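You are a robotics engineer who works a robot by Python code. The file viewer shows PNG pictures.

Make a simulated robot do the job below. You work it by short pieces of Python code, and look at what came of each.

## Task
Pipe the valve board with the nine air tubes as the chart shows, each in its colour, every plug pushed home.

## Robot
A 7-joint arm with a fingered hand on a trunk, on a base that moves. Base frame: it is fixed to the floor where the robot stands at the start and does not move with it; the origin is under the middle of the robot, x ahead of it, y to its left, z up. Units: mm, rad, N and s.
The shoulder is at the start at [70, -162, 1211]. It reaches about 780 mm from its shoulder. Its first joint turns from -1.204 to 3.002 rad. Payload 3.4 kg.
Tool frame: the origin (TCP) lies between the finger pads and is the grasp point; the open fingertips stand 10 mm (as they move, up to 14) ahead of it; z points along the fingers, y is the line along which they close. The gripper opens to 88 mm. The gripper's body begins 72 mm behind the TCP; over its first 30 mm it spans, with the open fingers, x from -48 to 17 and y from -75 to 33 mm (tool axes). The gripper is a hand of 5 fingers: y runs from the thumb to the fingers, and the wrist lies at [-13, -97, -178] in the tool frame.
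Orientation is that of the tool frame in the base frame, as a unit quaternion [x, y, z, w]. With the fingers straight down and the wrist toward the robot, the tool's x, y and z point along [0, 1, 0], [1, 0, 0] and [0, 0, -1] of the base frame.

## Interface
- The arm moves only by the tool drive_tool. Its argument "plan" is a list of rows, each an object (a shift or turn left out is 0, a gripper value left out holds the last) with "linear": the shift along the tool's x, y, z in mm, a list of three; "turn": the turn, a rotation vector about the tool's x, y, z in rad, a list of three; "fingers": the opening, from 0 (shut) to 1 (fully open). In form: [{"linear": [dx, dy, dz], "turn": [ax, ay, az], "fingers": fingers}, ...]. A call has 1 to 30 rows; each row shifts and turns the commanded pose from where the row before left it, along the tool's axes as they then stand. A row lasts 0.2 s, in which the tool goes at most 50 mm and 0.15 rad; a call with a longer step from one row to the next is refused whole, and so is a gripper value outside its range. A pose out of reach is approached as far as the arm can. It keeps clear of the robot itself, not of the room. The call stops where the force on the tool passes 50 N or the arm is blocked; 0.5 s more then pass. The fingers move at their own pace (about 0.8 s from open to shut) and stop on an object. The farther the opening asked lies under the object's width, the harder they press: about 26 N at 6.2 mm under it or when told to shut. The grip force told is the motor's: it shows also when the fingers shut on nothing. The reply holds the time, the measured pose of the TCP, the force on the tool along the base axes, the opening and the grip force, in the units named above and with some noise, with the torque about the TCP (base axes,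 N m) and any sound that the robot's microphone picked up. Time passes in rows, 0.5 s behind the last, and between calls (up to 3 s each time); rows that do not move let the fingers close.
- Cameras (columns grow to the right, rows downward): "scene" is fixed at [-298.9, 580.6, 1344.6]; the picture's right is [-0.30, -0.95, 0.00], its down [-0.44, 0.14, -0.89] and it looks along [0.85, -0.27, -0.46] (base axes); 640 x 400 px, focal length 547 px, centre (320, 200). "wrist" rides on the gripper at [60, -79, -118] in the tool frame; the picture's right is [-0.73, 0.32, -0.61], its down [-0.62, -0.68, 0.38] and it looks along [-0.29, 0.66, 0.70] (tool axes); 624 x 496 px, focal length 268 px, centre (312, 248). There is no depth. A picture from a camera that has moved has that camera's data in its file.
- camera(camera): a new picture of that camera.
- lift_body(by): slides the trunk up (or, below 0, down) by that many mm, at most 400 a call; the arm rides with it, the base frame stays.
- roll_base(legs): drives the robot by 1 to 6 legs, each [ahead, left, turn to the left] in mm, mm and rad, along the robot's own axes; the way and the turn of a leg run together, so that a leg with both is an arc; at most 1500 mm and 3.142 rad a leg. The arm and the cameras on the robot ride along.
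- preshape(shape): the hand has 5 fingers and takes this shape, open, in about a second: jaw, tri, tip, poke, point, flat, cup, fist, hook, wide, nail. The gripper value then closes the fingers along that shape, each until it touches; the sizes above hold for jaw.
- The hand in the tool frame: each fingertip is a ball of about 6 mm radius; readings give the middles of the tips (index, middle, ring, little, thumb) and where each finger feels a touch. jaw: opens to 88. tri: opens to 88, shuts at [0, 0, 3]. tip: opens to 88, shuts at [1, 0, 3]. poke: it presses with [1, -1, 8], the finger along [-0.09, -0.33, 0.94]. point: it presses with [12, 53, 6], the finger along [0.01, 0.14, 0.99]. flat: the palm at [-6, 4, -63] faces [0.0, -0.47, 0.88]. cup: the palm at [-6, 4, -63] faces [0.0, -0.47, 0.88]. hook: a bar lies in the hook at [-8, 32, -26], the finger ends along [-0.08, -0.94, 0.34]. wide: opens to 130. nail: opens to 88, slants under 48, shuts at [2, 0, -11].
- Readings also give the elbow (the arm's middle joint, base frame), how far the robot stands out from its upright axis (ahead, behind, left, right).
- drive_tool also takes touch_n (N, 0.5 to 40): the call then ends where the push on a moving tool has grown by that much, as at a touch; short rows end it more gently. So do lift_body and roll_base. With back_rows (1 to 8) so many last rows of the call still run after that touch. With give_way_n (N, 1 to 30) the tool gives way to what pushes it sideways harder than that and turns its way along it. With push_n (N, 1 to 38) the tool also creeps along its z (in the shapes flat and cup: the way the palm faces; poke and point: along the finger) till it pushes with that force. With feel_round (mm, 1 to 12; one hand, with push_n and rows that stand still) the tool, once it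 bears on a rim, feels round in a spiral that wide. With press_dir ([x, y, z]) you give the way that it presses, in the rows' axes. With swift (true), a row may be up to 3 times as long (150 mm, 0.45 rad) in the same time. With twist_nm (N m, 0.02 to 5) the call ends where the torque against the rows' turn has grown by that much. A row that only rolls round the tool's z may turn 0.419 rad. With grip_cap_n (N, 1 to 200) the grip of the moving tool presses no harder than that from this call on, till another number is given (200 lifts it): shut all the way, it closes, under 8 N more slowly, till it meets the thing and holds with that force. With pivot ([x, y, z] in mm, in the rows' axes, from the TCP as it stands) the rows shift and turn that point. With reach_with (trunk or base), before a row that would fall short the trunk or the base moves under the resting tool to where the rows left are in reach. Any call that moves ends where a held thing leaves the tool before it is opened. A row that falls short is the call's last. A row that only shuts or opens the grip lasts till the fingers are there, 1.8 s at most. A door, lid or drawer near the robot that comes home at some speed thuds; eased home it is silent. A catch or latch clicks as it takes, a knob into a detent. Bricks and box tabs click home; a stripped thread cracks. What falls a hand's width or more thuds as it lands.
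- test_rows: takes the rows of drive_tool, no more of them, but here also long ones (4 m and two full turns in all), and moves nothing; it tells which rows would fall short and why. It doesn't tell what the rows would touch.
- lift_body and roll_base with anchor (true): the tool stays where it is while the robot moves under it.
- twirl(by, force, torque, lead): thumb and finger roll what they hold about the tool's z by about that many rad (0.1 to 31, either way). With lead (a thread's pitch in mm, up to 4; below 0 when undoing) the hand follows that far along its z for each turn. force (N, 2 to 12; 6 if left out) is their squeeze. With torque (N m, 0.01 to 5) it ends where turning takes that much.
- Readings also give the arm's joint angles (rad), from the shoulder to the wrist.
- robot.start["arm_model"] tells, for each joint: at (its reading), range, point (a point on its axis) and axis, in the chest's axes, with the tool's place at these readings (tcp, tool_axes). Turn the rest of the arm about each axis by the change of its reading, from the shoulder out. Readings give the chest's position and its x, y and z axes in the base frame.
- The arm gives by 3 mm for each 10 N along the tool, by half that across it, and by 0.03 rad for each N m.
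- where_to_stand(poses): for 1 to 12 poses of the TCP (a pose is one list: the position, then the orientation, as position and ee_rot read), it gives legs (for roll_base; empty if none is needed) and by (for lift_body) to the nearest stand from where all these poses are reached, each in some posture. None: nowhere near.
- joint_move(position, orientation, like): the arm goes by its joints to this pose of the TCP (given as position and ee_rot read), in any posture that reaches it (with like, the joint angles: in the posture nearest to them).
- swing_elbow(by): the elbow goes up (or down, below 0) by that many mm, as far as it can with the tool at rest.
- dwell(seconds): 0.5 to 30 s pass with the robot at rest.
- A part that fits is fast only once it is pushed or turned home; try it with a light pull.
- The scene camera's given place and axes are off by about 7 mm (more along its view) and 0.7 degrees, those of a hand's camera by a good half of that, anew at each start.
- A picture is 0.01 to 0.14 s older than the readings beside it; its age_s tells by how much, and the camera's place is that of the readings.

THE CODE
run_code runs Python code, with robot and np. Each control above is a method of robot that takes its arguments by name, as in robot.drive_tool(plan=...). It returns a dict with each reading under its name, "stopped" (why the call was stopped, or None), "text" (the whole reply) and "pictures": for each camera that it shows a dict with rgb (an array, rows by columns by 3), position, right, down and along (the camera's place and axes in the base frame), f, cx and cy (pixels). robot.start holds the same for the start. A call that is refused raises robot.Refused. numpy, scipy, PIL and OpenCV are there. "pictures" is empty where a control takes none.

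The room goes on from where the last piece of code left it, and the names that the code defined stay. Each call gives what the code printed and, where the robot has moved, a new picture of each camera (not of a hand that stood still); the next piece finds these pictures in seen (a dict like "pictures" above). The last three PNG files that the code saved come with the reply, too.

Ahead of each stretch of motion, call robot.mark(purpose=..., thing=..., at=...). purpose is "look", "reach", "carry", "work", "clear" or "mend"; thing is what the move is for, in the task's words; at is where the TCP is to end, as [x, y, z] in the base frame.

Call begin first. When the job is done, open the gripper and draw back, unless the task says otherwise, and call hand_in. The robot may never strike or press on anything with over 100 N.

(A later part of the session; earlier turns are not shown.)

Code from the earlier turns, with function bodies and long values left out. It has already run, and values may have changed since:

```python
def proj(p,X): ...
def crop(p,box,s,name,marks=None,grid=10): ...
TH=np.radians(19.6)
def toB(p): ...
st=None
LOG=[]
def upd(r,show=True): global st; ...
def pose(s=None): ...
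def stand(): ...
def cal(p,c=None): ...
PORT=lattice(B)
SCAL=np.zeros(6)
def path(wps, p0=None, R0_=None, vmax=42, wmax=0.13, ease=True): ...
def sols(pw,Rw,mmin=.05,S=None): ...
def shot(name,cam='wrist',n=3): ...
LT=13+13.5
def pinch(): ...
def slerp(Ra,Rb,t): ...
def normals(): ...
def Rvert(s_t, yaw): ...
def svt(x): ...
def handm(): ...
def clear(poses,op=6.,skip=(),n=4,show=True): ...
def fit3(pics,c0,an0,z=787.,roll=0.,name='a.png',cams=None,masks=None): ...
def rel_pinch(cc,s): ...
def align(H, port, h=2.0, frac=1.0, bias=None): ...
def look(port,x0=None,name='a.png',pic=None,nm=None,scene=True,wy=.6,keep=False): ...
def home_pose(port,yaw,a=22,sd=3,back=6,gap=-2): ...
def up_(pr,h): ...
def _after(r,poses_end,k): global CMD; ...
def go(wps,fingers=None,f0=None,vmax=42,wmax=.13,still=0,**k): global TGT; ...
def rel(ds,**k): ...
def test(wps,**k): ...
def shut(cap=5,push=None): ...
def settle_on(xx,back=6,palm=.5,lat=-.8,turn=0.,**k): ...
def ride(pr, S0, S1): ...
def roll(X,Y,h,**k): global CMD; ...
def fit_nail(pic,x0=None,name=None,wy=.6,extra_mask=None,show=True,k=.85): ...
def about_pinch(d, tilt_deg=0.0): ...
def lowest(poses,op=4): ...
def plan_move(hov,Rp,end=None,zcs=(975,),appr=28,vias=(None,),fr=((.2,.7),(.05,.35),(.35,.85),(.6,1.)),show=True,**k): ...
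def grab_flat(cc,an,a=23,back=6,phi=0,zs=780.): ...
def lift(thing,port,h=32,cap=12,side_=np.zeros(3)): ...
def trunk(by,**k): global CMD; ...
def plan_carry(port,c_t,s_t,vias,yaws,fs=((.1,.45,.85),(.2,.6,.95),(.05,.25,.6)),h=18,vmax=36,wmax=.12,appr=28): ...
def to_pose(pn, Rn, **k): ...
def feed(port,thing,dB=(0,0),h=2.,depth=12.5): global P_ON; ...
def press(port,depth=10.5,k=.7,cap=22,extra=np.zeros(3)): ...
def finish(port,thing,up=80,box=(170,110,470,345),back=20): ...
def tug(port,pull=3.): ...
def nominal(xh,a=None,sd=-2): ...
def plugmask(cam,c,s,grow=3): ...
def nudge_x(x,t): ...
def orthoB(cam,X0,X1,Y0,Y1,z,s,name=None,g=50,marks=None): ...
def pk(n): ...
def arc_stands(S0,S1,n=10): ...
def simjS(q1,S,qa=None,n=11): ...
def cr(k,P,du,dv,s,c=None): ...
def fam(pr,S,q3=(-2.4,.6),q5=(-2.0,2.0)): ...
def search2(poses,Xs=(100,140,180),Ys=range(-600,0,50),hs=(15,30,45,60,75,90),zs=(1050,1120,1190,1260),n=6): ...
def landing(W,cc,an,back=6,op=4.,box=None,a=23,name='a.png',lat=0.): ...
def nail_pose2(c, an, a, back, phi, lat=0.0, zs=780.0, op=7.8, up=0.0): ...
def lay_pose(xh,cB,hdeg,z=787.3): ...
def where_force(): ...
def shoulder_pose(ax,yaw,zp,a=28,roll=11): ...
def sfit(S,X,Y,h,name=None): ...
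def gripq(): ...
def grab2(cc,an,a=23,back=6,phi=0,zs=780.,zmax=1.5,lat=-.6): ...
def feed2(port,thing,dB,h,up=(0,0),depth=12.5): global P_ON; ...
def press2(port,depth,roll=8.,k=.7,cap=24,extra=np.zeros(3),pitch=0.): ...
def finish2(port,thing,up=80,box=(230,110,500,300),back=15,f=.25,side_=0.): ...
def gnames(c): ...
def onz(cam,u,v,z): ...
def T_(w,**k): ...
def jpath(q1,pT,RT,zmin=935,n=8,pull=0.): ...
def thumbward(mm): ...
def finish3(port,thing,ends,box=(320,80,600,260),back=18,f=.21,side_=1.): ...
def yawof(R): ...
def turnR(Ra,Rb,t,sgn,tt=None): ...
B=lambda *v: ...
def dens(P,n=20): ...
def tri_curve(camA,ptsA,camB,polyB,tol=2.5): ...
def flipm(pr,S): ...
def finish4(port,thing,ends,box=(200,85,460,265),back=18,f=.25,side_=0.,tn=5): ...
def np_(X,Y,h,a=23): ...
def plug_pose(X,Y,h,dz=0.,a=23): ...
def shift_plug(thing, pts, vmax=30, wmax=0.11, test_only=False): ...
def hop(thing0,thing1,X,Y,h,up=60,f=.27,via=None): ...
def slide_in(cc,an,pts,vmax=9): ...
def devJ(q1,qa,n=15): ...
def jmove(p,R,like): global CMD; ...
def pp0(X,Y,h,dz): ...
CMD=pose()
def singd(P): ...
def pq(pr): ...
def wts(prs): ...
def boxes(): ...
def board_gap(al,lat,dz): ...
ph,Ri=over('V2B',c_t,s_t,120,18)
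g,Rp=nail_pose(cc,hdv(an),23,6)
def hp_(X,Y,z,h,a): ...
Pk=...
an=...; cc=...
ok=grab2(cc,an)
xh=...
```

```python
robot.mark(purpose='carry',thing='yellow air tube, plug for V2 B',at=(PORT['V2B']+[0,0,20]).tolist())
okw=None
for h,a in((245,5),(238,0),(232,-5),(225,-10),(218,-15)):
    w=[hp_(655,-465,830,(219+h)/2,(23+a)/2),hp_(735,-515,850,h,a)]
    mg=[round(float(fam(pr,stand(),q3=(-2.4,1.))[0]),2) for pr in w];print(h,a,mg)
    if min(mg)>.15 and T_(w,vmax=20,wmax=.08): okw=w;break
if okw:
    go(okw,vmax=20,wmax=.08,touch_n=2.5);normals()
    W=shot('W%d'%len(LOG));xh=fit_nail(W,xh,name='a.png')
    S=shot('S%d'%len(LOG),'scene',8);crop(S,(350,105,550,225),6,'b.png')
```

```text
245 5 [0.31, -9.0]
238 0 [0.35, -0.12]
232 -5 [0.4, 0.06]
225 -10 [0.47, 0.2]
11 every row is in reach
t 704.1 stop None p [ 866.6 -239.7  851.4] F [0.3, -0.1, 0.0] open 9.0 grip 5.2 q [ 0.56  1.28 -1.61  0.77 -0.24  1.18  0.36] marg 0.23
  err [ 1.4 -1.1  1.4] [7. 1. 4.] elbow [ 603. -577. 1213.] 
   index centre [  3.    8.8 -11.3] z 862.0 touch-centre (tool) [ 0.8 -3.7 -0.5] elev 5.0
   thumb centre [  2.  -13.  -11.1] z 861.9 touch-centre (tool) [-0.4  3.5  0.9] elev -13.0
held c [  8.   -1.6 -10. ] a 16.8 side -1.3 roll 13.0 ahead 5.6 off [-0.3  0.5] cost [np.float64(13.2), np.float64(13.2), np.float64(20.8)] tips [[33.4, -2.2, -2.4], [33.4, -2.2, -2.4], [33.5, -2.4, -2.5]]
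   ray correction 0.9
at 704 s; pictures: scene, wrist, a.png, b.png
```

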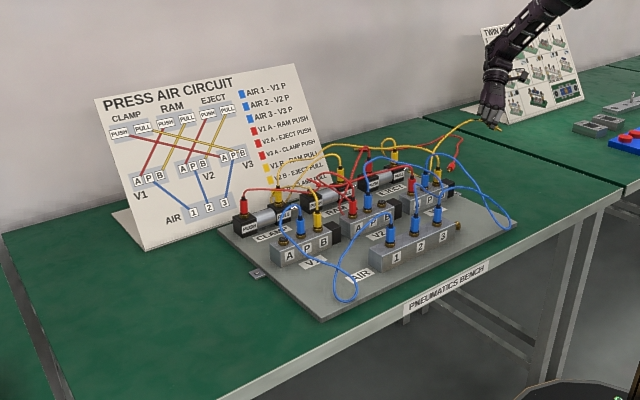

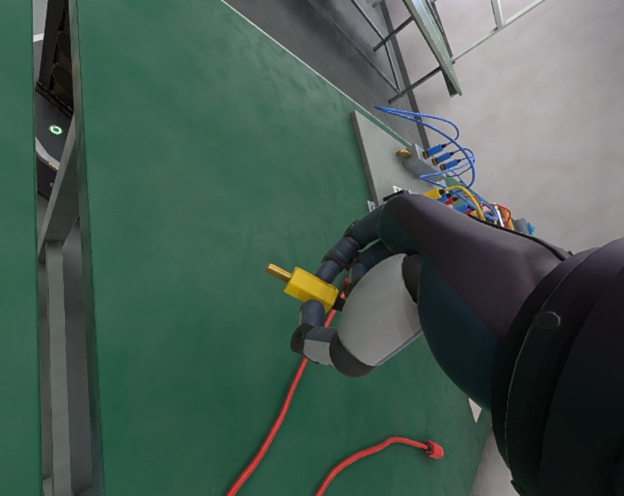

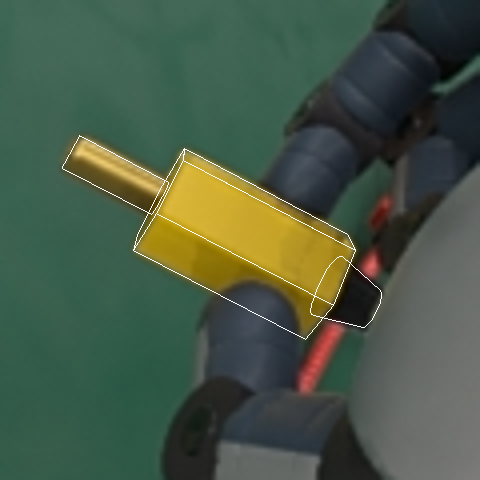

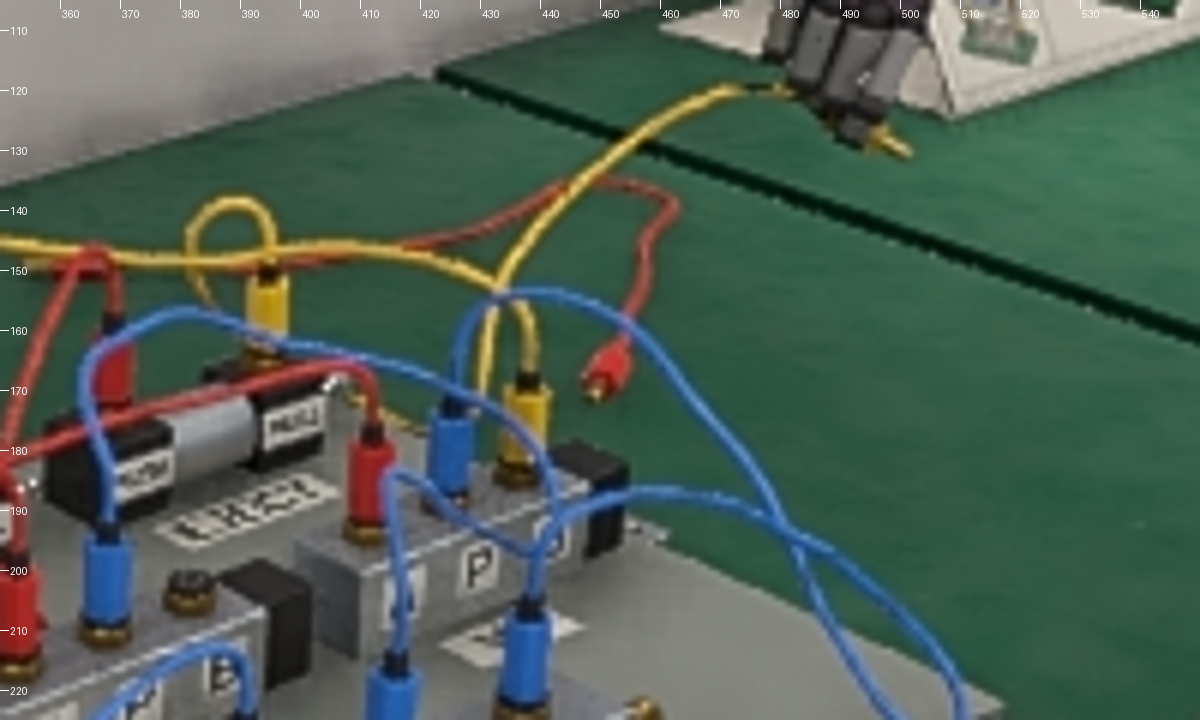

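```python
okw=None
for hs,as_ in(((215,210,210,210),(-20,-20,-15,-15)),((210,205,205,208),(-30,-30,-25,-25)),((205,200,200,205),(-35,-35,-35,-35))):
    w=[hp_(*P_,h,a) for P_,h,a in zip(((810,-495,910),(825,-420,1020),(780,-310,1110),(700,-170,1120)),hs,as_)]
    P=path(w,*CMD,vmax=30,wmax=.1);mg=[round(float(fam(pr,stand(),q3=(-2.4,1.))[0]),2) for pr in P[::2]];print(mg,singd(P[::2]))
    if min(mg)>.1 and T_(w,vmax=30,wmax=.1): okw=w;break
if okw:
    go(okw,vmax=30,wmax=.1);normals()
    W=shot('W%d'%len(LOG));xh=fit_nail(W,xh,name='a.png')
    S=shot('S%d'%len(LOG),'scene',8);crop(S,(320,40,520,200),6,'b.png')
```

```text
[0.19, 0.18, 0.28, 0.35, 0.38, 0.55, 0.59, 0.58, 0.52, 0.55] [0.22, 0.19, 0.1, 0.0, 0.02, 0.01, 0.01, 0.05, 0.13, 0.24]
20 every row is in reach
t 708.7 stop None p [ 715.8   73.8 1121.6] F [1.0, -0.8, -0.4] open 9.1 grip 4.9 q [ 1.32  1.23 -1.3   1.78 -1.36  0.98  2.26] marg 0.43
  err [-0.7 -0.9  1.6] [ 2. -5.  4.] elbow [ 645. -523. 1286.] 
   index centre [  3.    8.8 -11.3] z 1131.7 touch-centre (tool) [ 0.2 -4.4  1.1] elev -14.0
   thumb centre [  2.  -13.  -11.1] z 1131.8 touch-centre (tool) [0.5 3.7 0.1] elev -4.0
held c [ 7.7 -0.9 -9.7] a 6.4 side -1.2 roll 11.0 ahead 5.3 off [-1.  -0.9] cost [np.float64(17.6), np.float64(17.6), np.float64(21.8)] tips [[34.0, -1.5, -6.7], [34.0, -1.5, -6.7], [33.9, -1.3, -6.3]]
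   ray correction -0.4
at 710 s; pictures: scene, wrist, a.png, b.png
```

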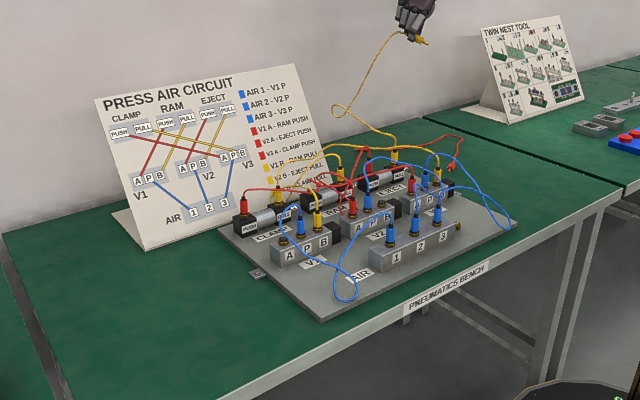

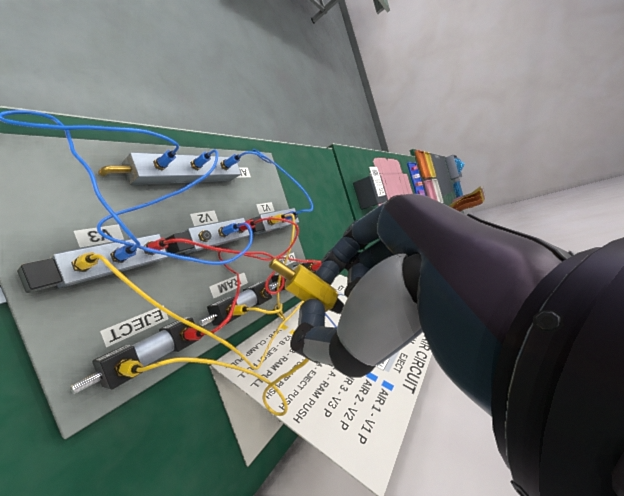

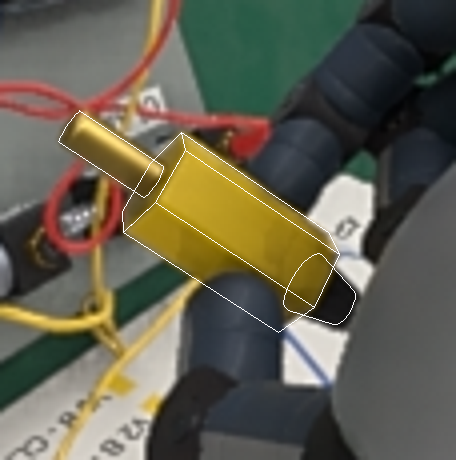

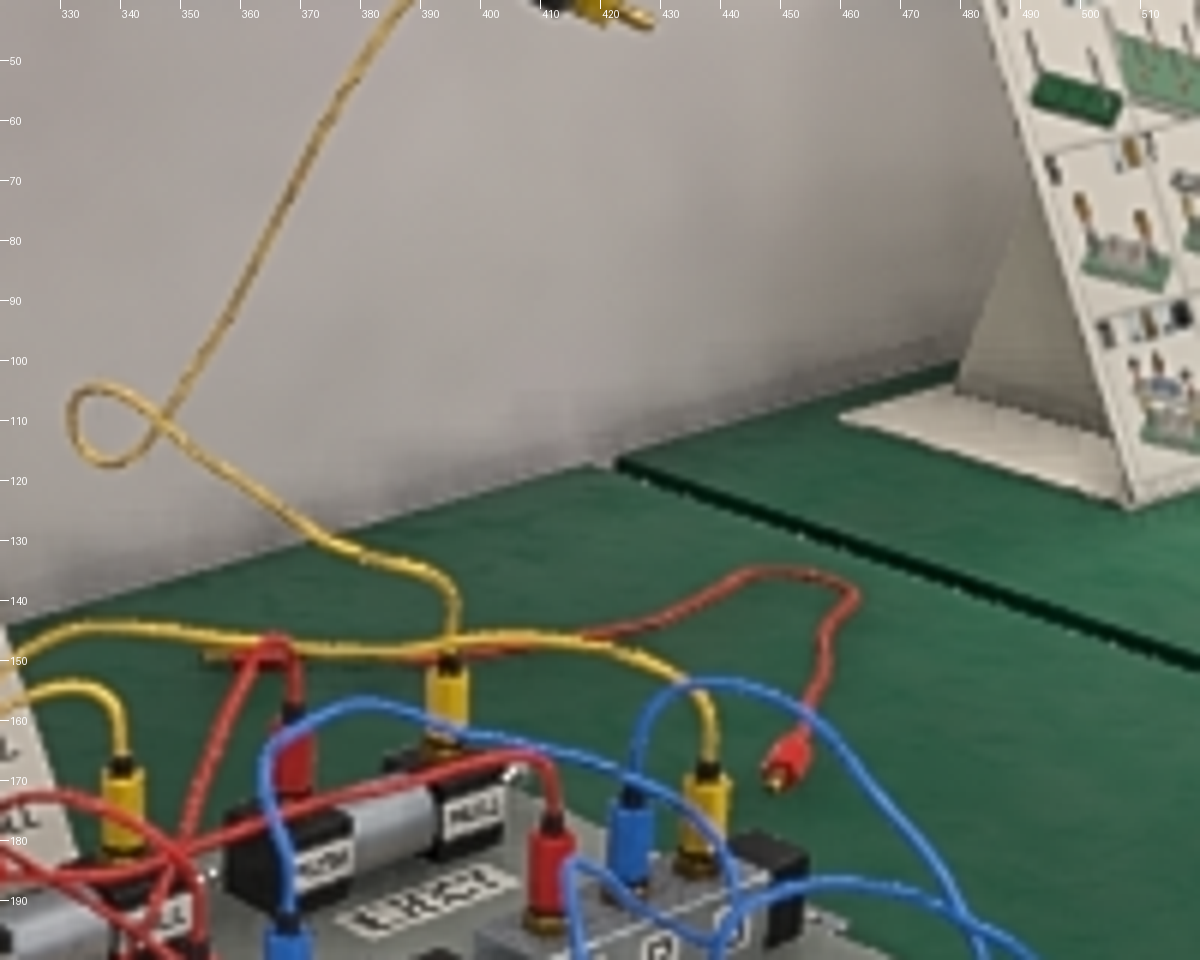

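```python
s_n=svt([0,0,0,np.radians(16),np.radians(0)]);Ri=Rvert(s_n,120);ph=PORT['V2B']+[0,0,18]-Ri@(xh[:3]+svt(xh)*LT)
clear([(ph-[0,0,33],Ri)],op=0,skip=('V2B',),n=6);p,R=CMD;okw=None
for ts in((.2,.7),(.35,.8)):
    w=[(B(665,-95,1050),slerp(R,Ri,ts[0])),(B(636,-38,985),slerp(R,Ri,ts[1])),(ph+[0,0,65],Ri)]
    if T_(w+[(ph-[0,0,34],Ri)],vmax=28,wmax=.1): okw=w;print(lowest(path(w,*CMD),0));break
if okw:
    go(okw,vmax=28,wmax=.1);normals()
    W=shot('W%d'%len(LOG));xh=fit_nail(W,xh,name='a.png')
    S=shot('S%d'%len(LOG),'scene',8);crop(S,(300,85,560,265),5,'b.png')
```

```text
clearance [(-2.1, 'V2P', 'iDIP', 0), (3.7, 'V2Pboot', 'iDIP', 0), (6.4, 'V3A', 'tbase', 0), (9.8, 'V3Aboot', 'thenar', 0), (11.6, 'board', 'cam', 0), (19.4, 'V2', 'iDIP', 0)]
17 every row is in reach
[1109. 1082. 1054. 1036. 1019. 1001.  980.  948.  916.  902.]
t 713.1 stop None p [605.5 189.6 953.6] F [0.2, -0.2, -0.5] open 7.5 grip 6.1 q [ 0.1   0.24 -0.32  1.66 -2.87  0.33  1.73] marg -0.01
  err [ 0.2 -0.7  2.3] [-2. -0.  1.] elbow [ 430. -433. 1015.] 
   index centre [  2.9   8.1 -10.6] z 953.7 touch-centre (tool) [-0.1 -3.3 -0.7] elev 5.0
   thumb centre [  2.1 -12.9 -11.3] z 954.7 touch-centre (tool) [0.  4.1 1.8] elev -6.0
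held c [ 6.8 -0.4 -9.1] a 3.5 side -2.5 roll 10.0 ahead 4.4 off [-1.8 -1.5] cost [np.float64(16.5), np.float64(16.5), np.float64(19.5)] tips [[33.3, -1.6, -7.5], [33.3, -1.6, -7.5], [33.5, -2.1, -7.8]]
   ray correction -1.3
at 713 s; pictures: scene, wrist, a.png, b.png
```

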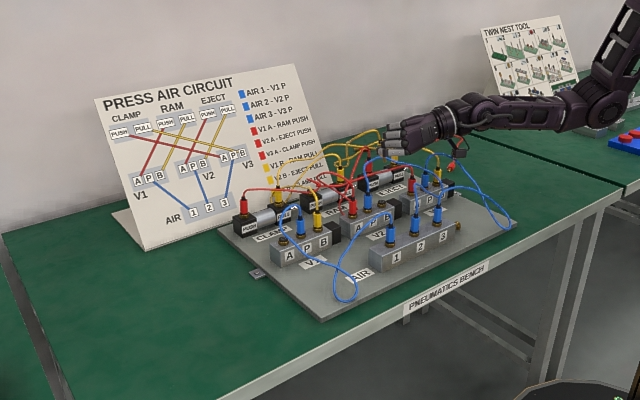

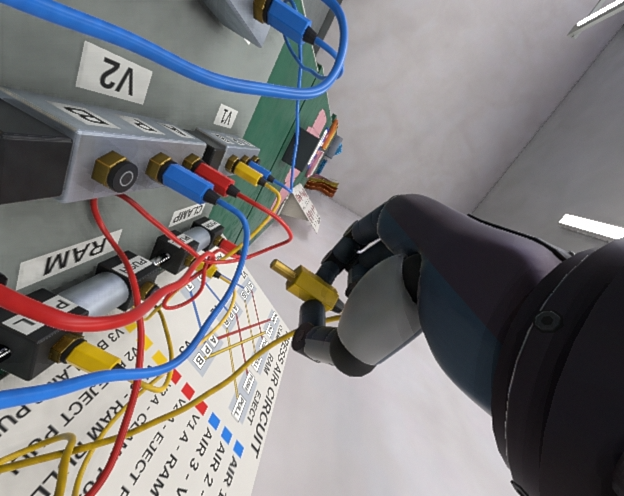

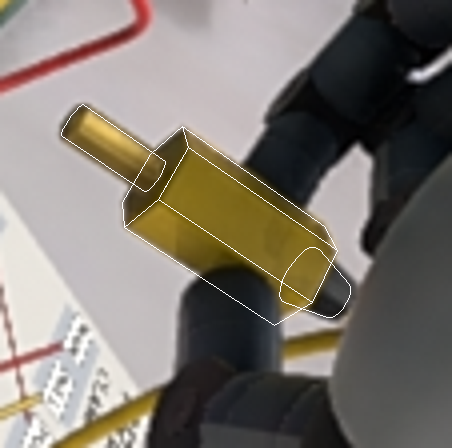

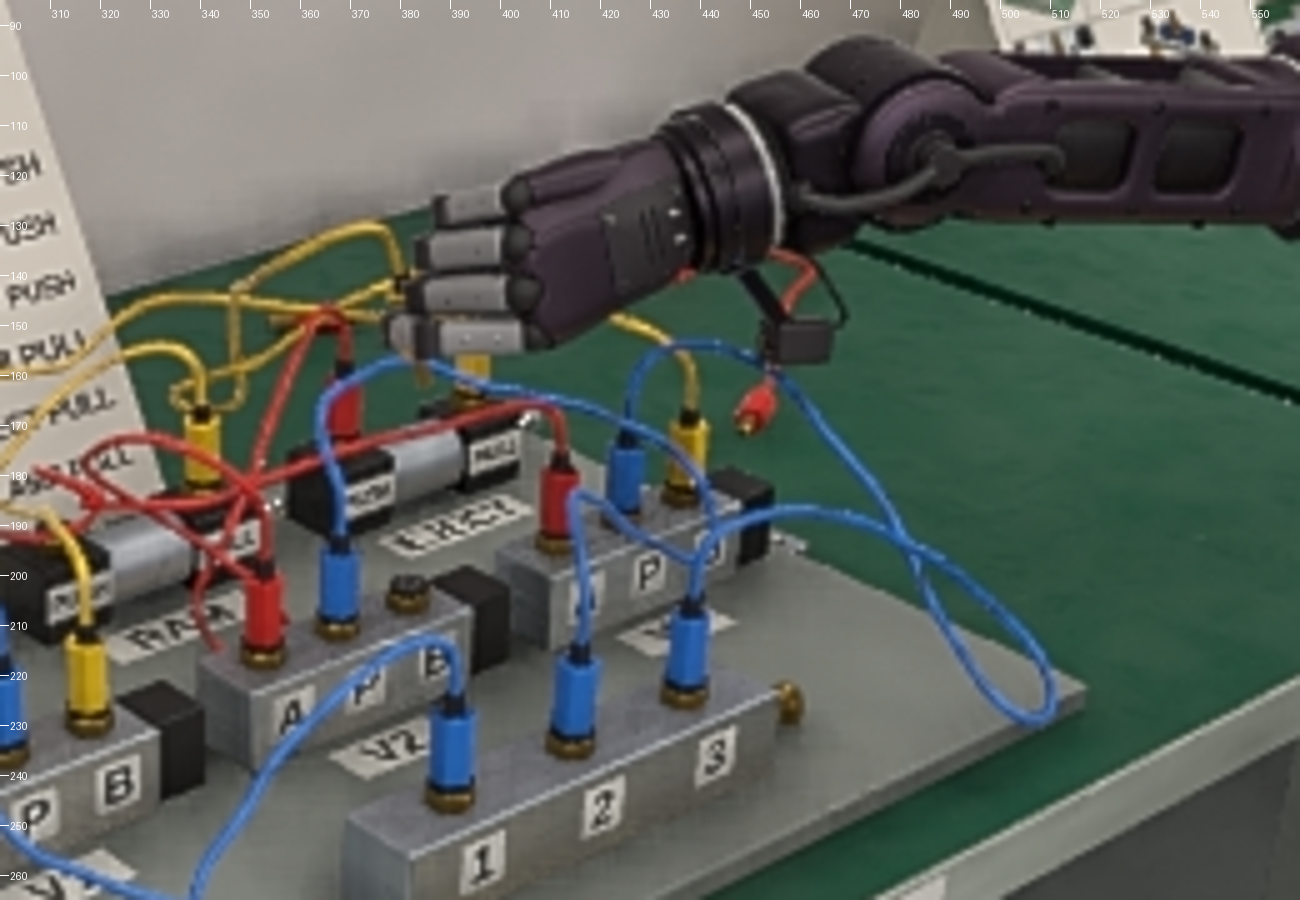

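```python
s_n=svt([0,0,0,np.radians(14.5),np.radians(-1.5)]);Ri=Rvert(s_n,123);ph=PORT['V2B']+[0,0,18]-Ri@(xh[:3]+svt(xh)*LT)
sw=toB(Ri@svt(xh));upv=sw[:2]*27;print('axis',sw.round(2),upv.round(1))
clear([(ph-[0,0,18],Ri)],op=0,skip=('V2B',),n=6);clear([(ph-[0,0,33]+B(*upv,0),Ri)],op=0,skip=('V2B',),n=6)
for dz in(65,30,0,-33):
    Q,e,m=sols(ph+[0,0,dz],Ri,mmin=-.05);k=(Q[:,2]>-1.3)&(Q[:,2]<.3)&(Q[:,4]<0.3)
    print(dz,[Q[i].round(2).tolist()[2:] for i in np.where(k)[0]])
T_([(ph+[0,0,30],slerp(CMD[1],Ri,.6)),(ph,Ri),(ph-[0,0,34],Ri)],vmax=16,wmax=.06)
```

```text
axis [-0.15 -0.12 -0.98] [-4.  -3.2]
  clearance [(0.6, 'V2P', 'iDIP', 0), (4.5, 'V2Pboot', 'iDIP', 0), (7.6, 'V3Aboot', 'thenar', 0), (11.3, 'V3A', 'tbase', 0), (14.5, 'V3', 'cam', 0), (20.6, 'board', 'cam', 0)]
  clearance [(2.0, 'V3A', 'tbase', 0), (3.1, 'V2P', 'iDIP', 0), (5.6, 'board', 'cam', 0), (7.5, 'V3Aboot', 'tbase', 0), (9.4, 'V2Pboot', 'iDIP', 0), (17.6, 'V3', 'cam', 0)]
65 [[-1.23, 1.62, -0.93, -0.52, 0.46], [-1.07, 1.62, -0.89, -0.44, 0.32], [-0.91, 1.62, -0.81, -0.36, 0.15], [-0.77, 1.62, -0.68, -0.3, -0.08], [-0.64, 1.62, -0.45, -0.24, -0.41], [-0.52, 1.62, -0.1, -0.21, -0.85], [-0.41, 1.62, 0.28, -0.22, -1.32], [-0.41, 1.62, -2.86, 0.22, 1.82], [-0.3, 1.62, -2.57, 0.27, 1.44], [-0.2, 1.62, -2.39, 0.33, 1.16], [-0.1, 1.62, -2.28, 0.4, 0.96], [-0.0, 1.62, -2.23, 0.48, 0.81], [0.09, 1.62, -2.21, 0.56, 0.69], [0.19, 1.62, -2.2, 0.64, 0.58], [0.29, 1.62, -2.21, 0.73, 0.49]]
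30 [[-1.24, 1.48, -1.14, -0.5, 0.66], [-1.09, 1.48, -1.16, -0.42, 0.57], [-0.94, 1.48, -1.15, -0.33, 0.47], [-0.8, 1.48, -1.1, -0.24, 0.32], [-0.67, 1.48, -0.95, -0.16, 0.08], [-0.55, 1.48, -0.48, -0.1, -0.48], [-0.43, 1.48, -2.69, 0.1, 1.63], [-0.32, 1.48, -2.21, 0.16, 1.05], [-0.21, 1.48, -2.05, 0.24, 0.8], [-0.11, 1.48, -2.0, 0.33, 0.65], [-0.0, 1.48, -1.99, 0.41, 0.54], [0.1, 1.48, -2.0, 0.5, 0.45], [0.2, 1.48, -2.02, 0.58, 0.38]]
0 [[-1.26, 1.34, -1.34, -0.5, 0.86], [-1.11, 1.34, -1.41, -0.41, 0.82], [-0.96, 1.34, -1.48, -0.33, 0.79], [-0.82, 1.34, -1.56, -0.24, 0.77], [-0.69, 1.34, -1.68, -0.15, 0.79], [-0.57, 1.34, -1.97, -0.07, 0.99], [-0.45, 1.34, -0.75, 0.04, -0.33], [-0.33, 1.34, -1.39, 0.12, 0.22], [-0.22, 1.34, -1.54, 0.21, 0.27], [-0.11, 1.34, -1.63, 0.29, 0.27], [-0.0, 1.34, -1.71, 0.38, 0.24], [0.1, 1.34, -1.77, 0.47, 0.2], [0.21, 1.34, -1.83, 0.55, 0.16]]
-33 [[-1.27, 1.16, -1.58, -0.52, 1.09], [-1.13, 1.16, -1.69, -0.44, 1.1], [-0.98, 1.16, -1.83, -0.37, 1.14], [-0.85, 1.16, -2.01, -0.29, 1.22], [-0.71, 1.16, -2.28, -0.23, 1.39], [-0.59, 1.16, -2.68, -0.18, 1.68], [-0.47, 1.16, -0.07, 0.17, -1.02], [-0.35, 1.16, -0.59, 0.19, -0.6], [-0.23, 1.16, -0.94, 0.25, -0.35], [-0.12, 1.16, -1.18, 0.31, -0.21], [-0.0, 1.16, -1.35, 0.39, -0.14], [0.11, 1.16, -1.48, 0.46, -0.11], [0.23, 1.16, -1.59, 0.54, -0.11]]
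8 every row is in reach
at 713 s; pictures: scene, wrist
```

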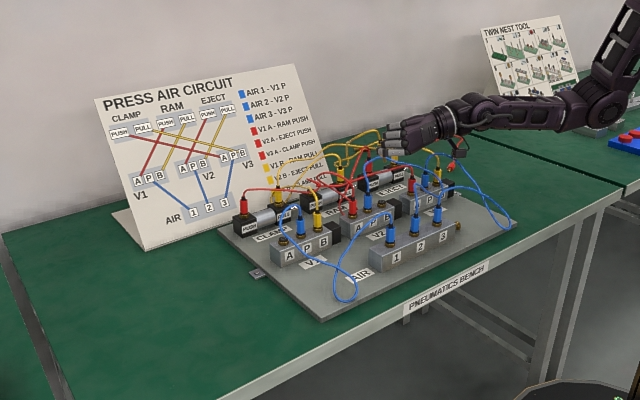

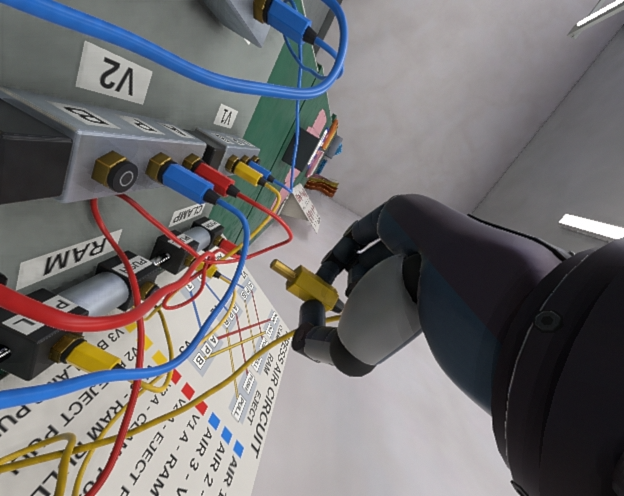

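```python
s_n=svt([0,0,0,np.radians(15),np.radians(-1.5)]);Ri=Rvert(s_n,122);ph=PORT['V2B']+[0,0,18]-Ri@(xh[:3]+svt(xh)*LT)
go([(ph+[0,0,30],slerp(CMD[1],Ri,.6)),(ph,Ri)],vmax=16,wmax=.06,touch_n=6);normals()
if abs(st['joint angles'][5])<.25:
    r=upd(robot.swing_elbow(by=60));CMD=pose()
H=look('V2B',xh)
```

```text
t 716.1 stop None p [604.9 193.4 885.8] F [-0.1, -0.3, -0.6] open 7.7 grip 5.4 q [ 0.16  0.28 -0.46  1.35 -2.59  0.    1.52] marg 0.27
  err [-0.5  2.3 -0.1] [-5. -4.  0.] elbow [ 448. -428. 1022.] 
   index centre [  2.9   8.1 -10.6] z 885.9 touch-centre (tool) [-0.4 -3.4 -0.7] elev 8.0
   thumb centre [  2.1 -12.9 -11.3] z 886.4 touch-centre (tool) [-0.3  3.8  1.1] elev 1.0
t 718.5 stop None p [604.8 193.4 885.4] F [-0.8, -0.4, -0.7] open 8.3 grip 5.4 q [ 0.51  0.56 -1.25  1.34 -1.3  -0.51  0.81] marg 0.9
held c [  7.5   0.1 -10.4] a 4.6 side 1.0 roll 12.0 ahead 4.9 off [-1.4 -0.9] cost [np.float64(15.1), np.float64(15.2), np.float64(15.3)] tips [[33.9, 0.6, -8.3], [33.9, 0.6, -8.4], [33.9, 0.6, -8.4]]
   ray correction -0.6
port shift [-0.8  0.7  0.2] ['V2A', 'V2P', 'V2B', 'V3A'] cost 14.6
tip-port (bench) [-0.7  3.8 17.1] axis [-0.18 -0.05 -0.98] tilt 10.6
at 719 s; pictures: scene, wrist, a.png
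```

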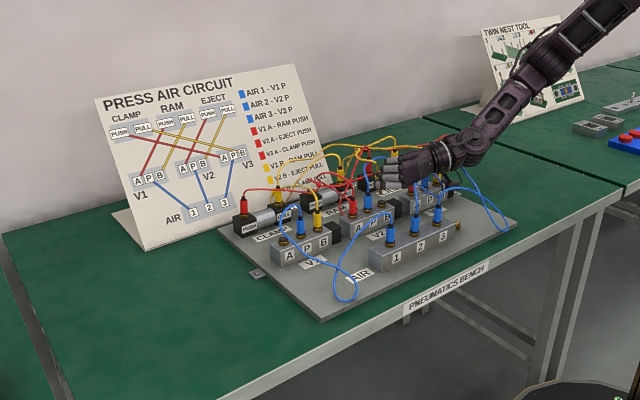

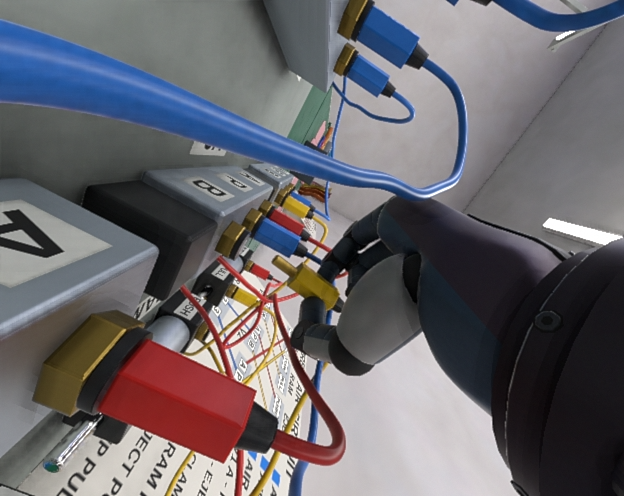

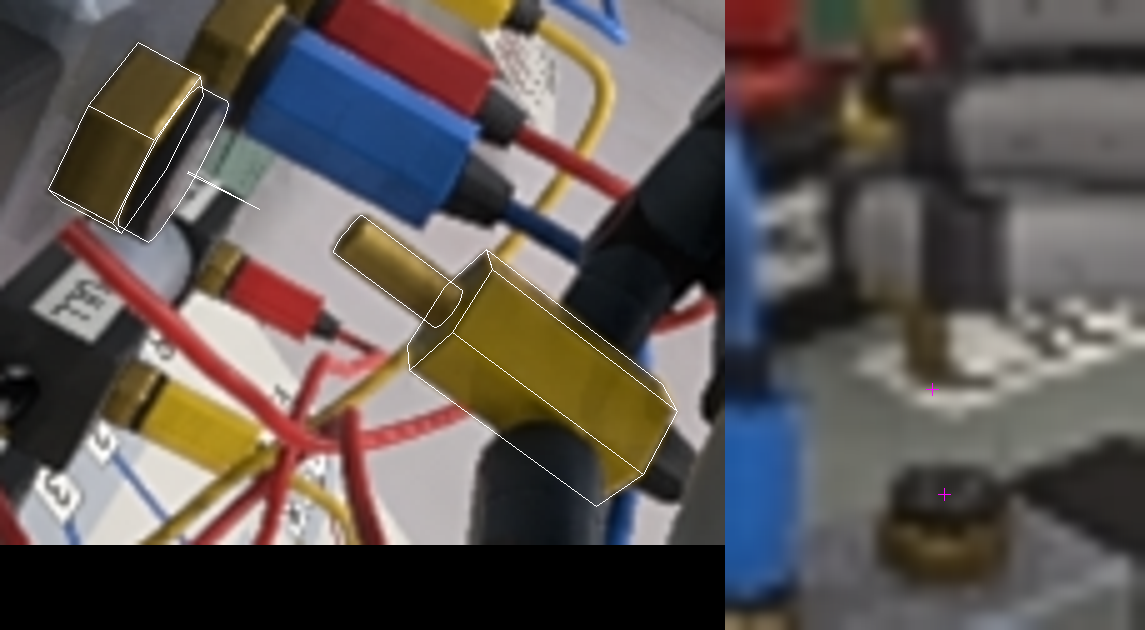

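```python
x=nudge_x(H['x'],.7);H['x']=x
pn,Rn=align(H,'V2B',2.,frac=0.);sw=toB(Rn@svt(x));upv=sw[:2]*27;print(upv.round(1))
clear([(pn,Rn)],op=0,skip=('V2B',),n=4);clear([(pn-[0,0,17]+B(*upv,0),Rn)],op=0,skip=('V2B',),n=5)
to_pose(pn,Rn,vmax=9,wmax=.08);normals()
H=look('V2B',x,keep=True)
```

```text
[-4.8 -1.4]
  clearance [(3.3, 'V2P', 'iDIP', 0), (5.5, 'V2Pboot', 'iDIP', 0), (7.3, 'V3Aboot', 'tbase', 0), (12.0, 'V3A', 'tbase', 0)]
  clearance [(2.6, 'V3A', 'tbase', 0), (2.8, 'V2P', 'iDIP', 0), (6.2, 'board', 'cam', 0), (8.1, 'V3Aboot', 'tbase', 0), (9.1, 'V2Pboot', 'iDIP', 0)]
t 719.6 stop None p [603.6 188.4 870.5] F [0.1, 0.0, -1.3] open 8.2 grip 6.2 q [ 0.5   0.55 -1.26  1.28 -1.4  -0.52  0.92] marg 0.9
  err [-3.1 -1.   0.4] [-2.  2.  3.] elbow [ 542. -415. 1070.] 
   index centre [  2.9   8.1 -10.6] z 870.7 touch-centre (tool) [-0.4 -3.4 -0.3] elev 6.0
   thumb centre [  1.9 -12.9 -11.5] z 871.2 touch-centre (tool) [-0.2  5.6  1. ] elev 1.0
port shift [-3.   0.3  0.3] ['V2A', 'V2P', 'V2B', 'V3A'] cost 17.6
tip-port (bench) [-1.1  0.4  2.3] axis [-0.18 -0.06 -0.98] tilt 10.8
at 720 s; pictures: scene, wrist, a.png
```

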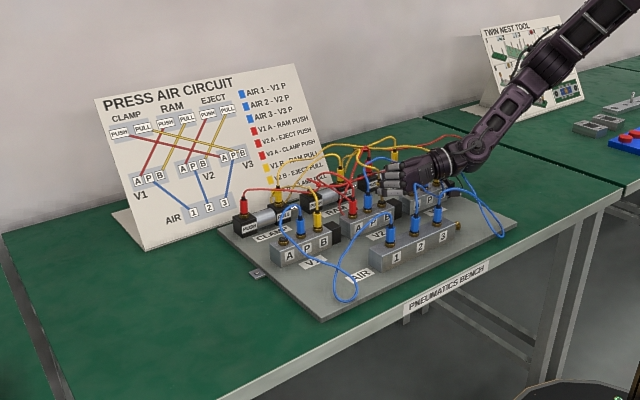

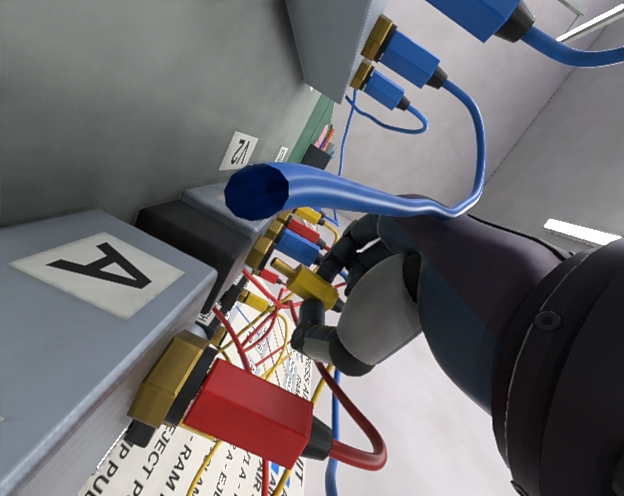

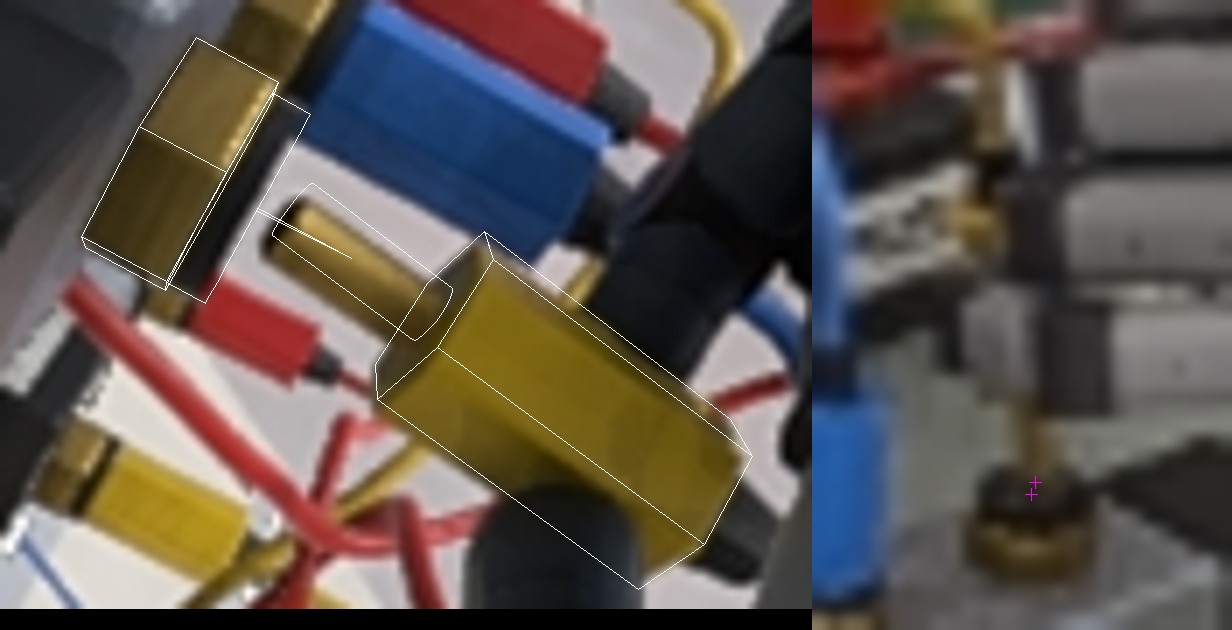

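```python
feed2('V2B','yellow air tube, plug into V2 B',(-0.2,1.0),2.2,up=(-4.3,-1.2))
```

```text
t 722.0 stop stopped in row 6: the force on the tool changed by as much as was asked; the commanded pose now lies on the row's line, as far along as the tool got p [601.6 187.6 860.1] F [0.6, 0.7, 3.6] open 8.3 grip 11.9 q [ 0.5   0.52 -1.27  1.22 -1.48 -0.54  1.  ] marg 0.87
  moved [ -2.   -0.8 -10.4] asked [ -4.2  -1.7 -14.7]  [7.0, 7.8, -9.9] [2.3, -11.3, -12.2] 
   index centre [ 7.   7.8 -9.9] z 856.1 touch-centre (tool) [ 1.1 -3.   0.9] elev -25.0
   thumb centre [  2.3 -11.3 -12.2] z 860.5 touch-centre (tool) [-0.3  3.7 -0.5] elev 8.0
  drift [  2.2   0.9 -10.4]
at 722 s; pictures: scene, wrist, a.png
```

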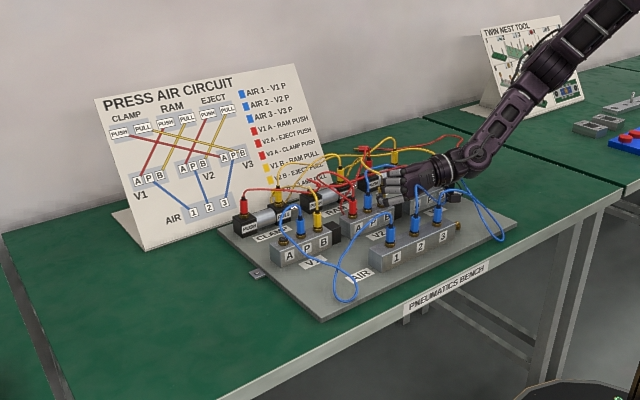

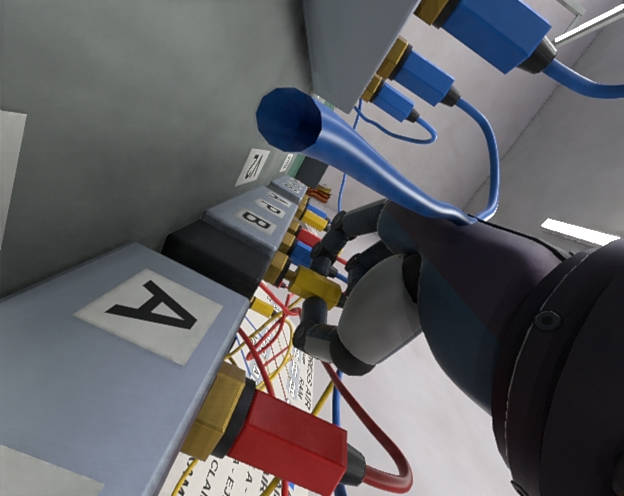

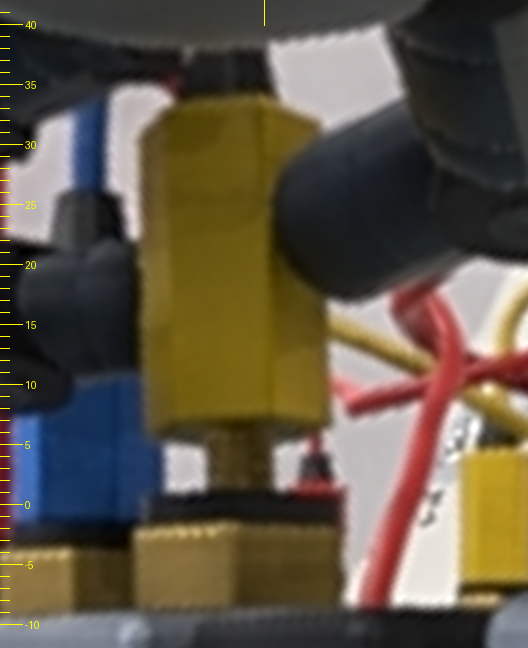

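```python
robot.mark(purpose='work',thing='yellow tube plug into V2B',at=(pose()[0]-[0,0,8]).tolist())
press2('V2B',12,roll=7,k=0,extra=thumbward(1.7),cap=200,pitch=4.5)
```

```text
clearance [(-0.6, 'V3A', 'tbase', 0), (2.8, 'V2P', 'iDIP', 0), (4.3, 'board', 'cam', 0)]
t 723.1 stop None p [604.2 186.4 849.5] F [-0.4, 0.4, 13.6] open 7.5 grip 26.0 q [ 0.52  0.52 -1.31  1.16 -1.6  -0.55  1.29] marg 0.86
  heard snap
   index centre [  2.9   9.  -11. ] z 851.7 touch-centre (tool) [ 0.7 -2.4 -0.7] elev -18.0
   thumb centre [  0.8  -9.4 -12.8] z 851.5 touch-centre (tool) [-1.7  2.6  0.9] elev 32.0
at 723 s; pictures: scene, wrist, a.png
```

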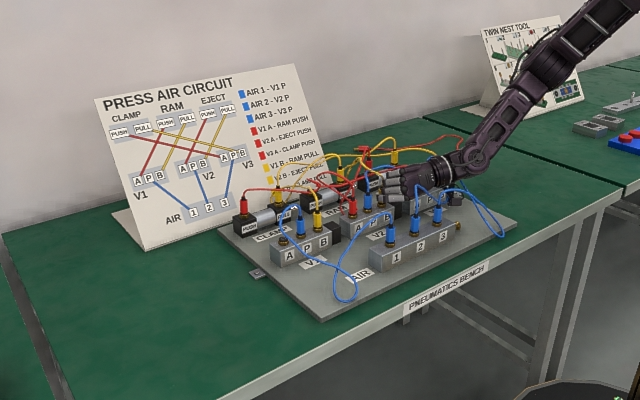

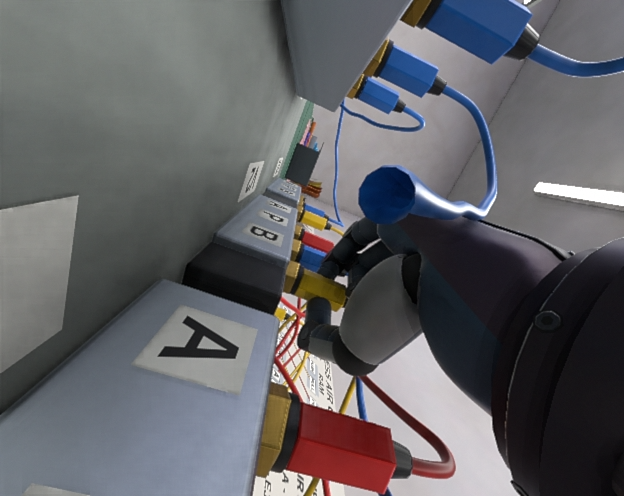

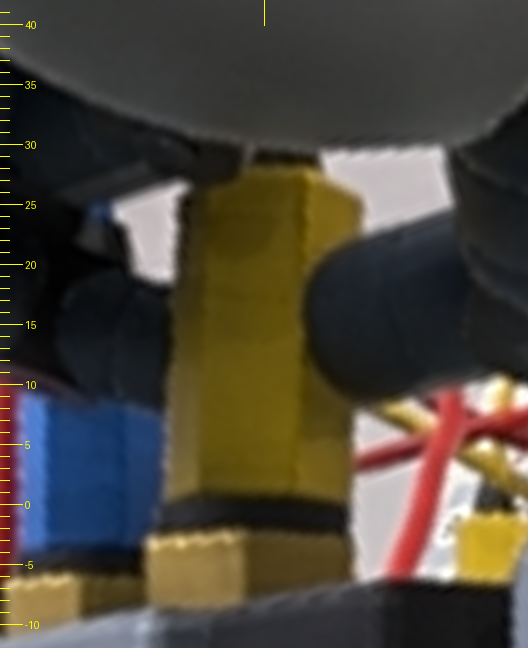

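```python
W,S=finish4('V2B','yellow tube plug in V2B',[(-2,-1,25),(-4,-4,52),(-4,-12,80),(0,-26,110)],box=(300,85,560,265),back=15,f=.21,side_=1.)
```

```text
t 723.9 stop None p [603.7 185.5 851.7] F [-0.2, 1.0, -2.3] open 7.1 grip 25.4 q [ 0.51  0.53 -1.3   1.2  -1.57 -0.53  1.24] marg 0.88
  moved [-0.5 -0.9  2.2] asked [-0.1  0.1  7.8]  [2.9, 9.0, -11.0] [1.9, -11.2, -11.5] 
t 725.3 stop None p [594.8 171.  872.2] F [0.4, -0.2, 0.6] open 17.9 grip 0.1 q [ 0.46  0.59 -1.24  1.37 -1.42 -0.52  1.04] marg 0.89
  moved [ -8.9 -14.5  20.5] asked [ -8.8 -14.   20. ]  [2.0, 16.0, -11.7] [1.4, -15.7, -11.8] 
None None
t 730.3 stop None p [601.  147.4 984. ] F [0.3, 0.5, 0.5] open 19.2 grip 0.0 q [ 0.53  0.85 -1.23  1.89 -0.83 -0.61  0.51] marg 0.63
  moved [  6.2 -23.6 111.8] asked [  8.7 -24.5 110. ]  [2.0, 16.0, -11.7] [2.5, -15.7, -11.7] 
None None
at 730 s; pictures: scene, wrist, a.png, b.png
```

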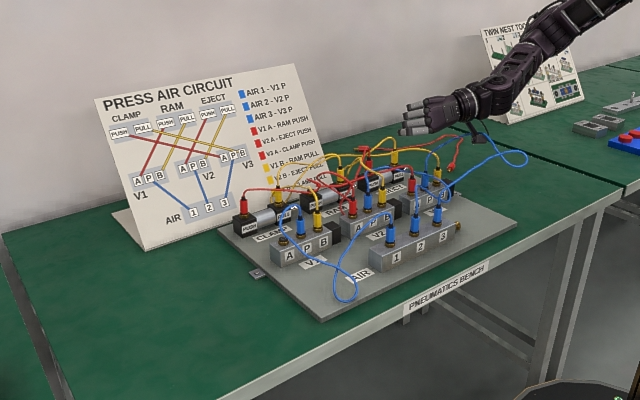

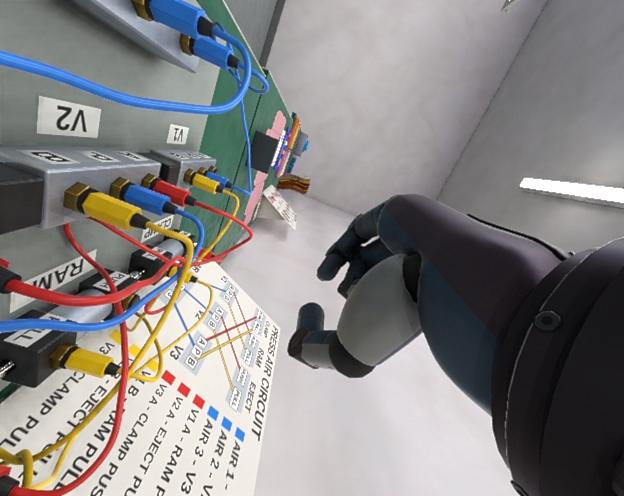

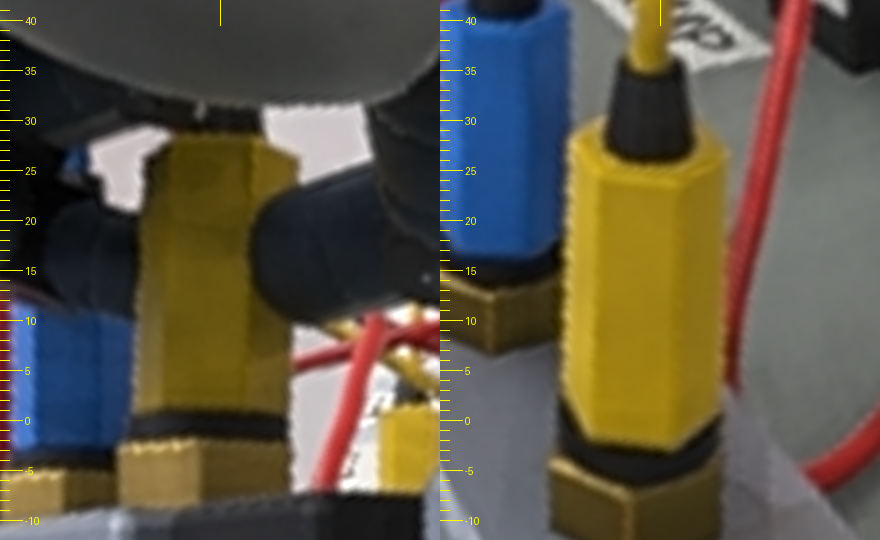

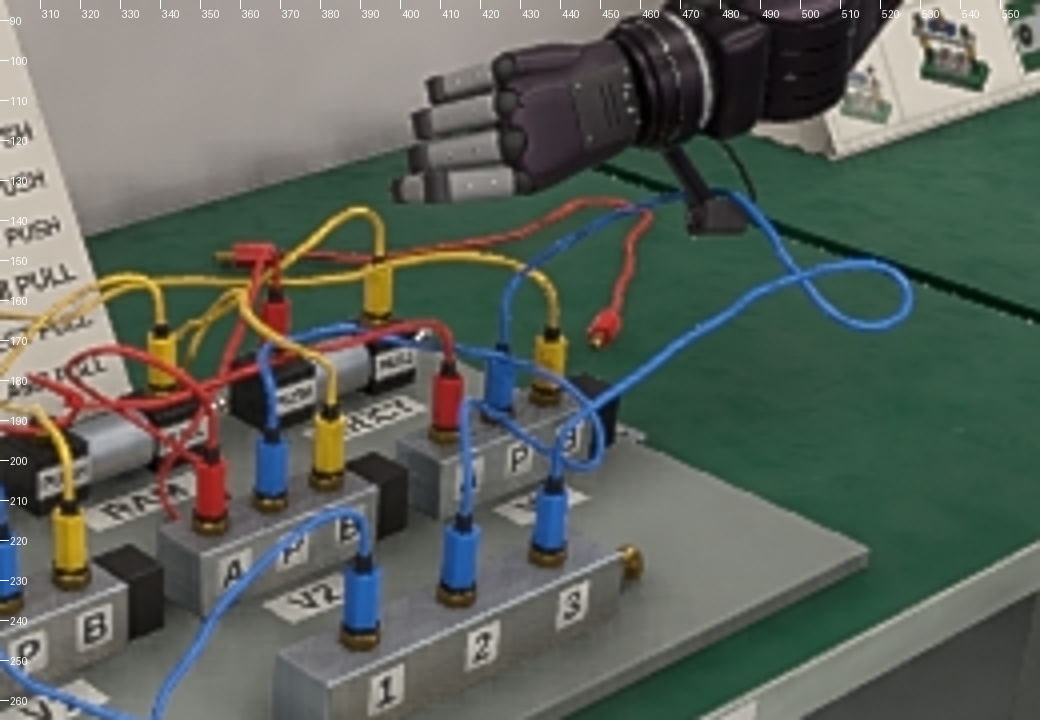

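```python
crop(S,(440,100,540,175),10,'a.png')
p,R=pose();SC=cal(S,SCAL)
cp=p+R@np.array([60,-79,-118.]);wr=p+R@np.array([-13,-97,-178.])
print('tcp',toB(p).round(),'cam',toB(cp).round(),'wrist',toB(wr).round(),proj(SC,cp),proj(SC,wr))
print('axes',toB(R[:,0]).round(2),toB(R[:,1]).round(2),toB(R[:,2]).round(2))
for k in ['V3P','AIR3','V3B','V3A']:print(k,toB(PORT[k]).round(),proj(SC,PORT[k]).round())
```

```text
tcp [616. -63. 984.] cam [ 544. -196.  955.] wrist [ 532. -239. 1040.] [472.08 140.  ] [496.72  95.1 ]
axes [-0.36 -0.05 -0.93] [-0.52  0.84  0.15] [ 0.78  0.54 -0.33]
V3P [ 621. -155.  837.] [424. 186.]
AIR3 [501. -63. 837.] [437. 221.]
V3B [ 621. -193.  837.] [437. 181.]
V3A [ 621. -117.  837.] [411. 191.]
at 730 s; pictures: a.png
```

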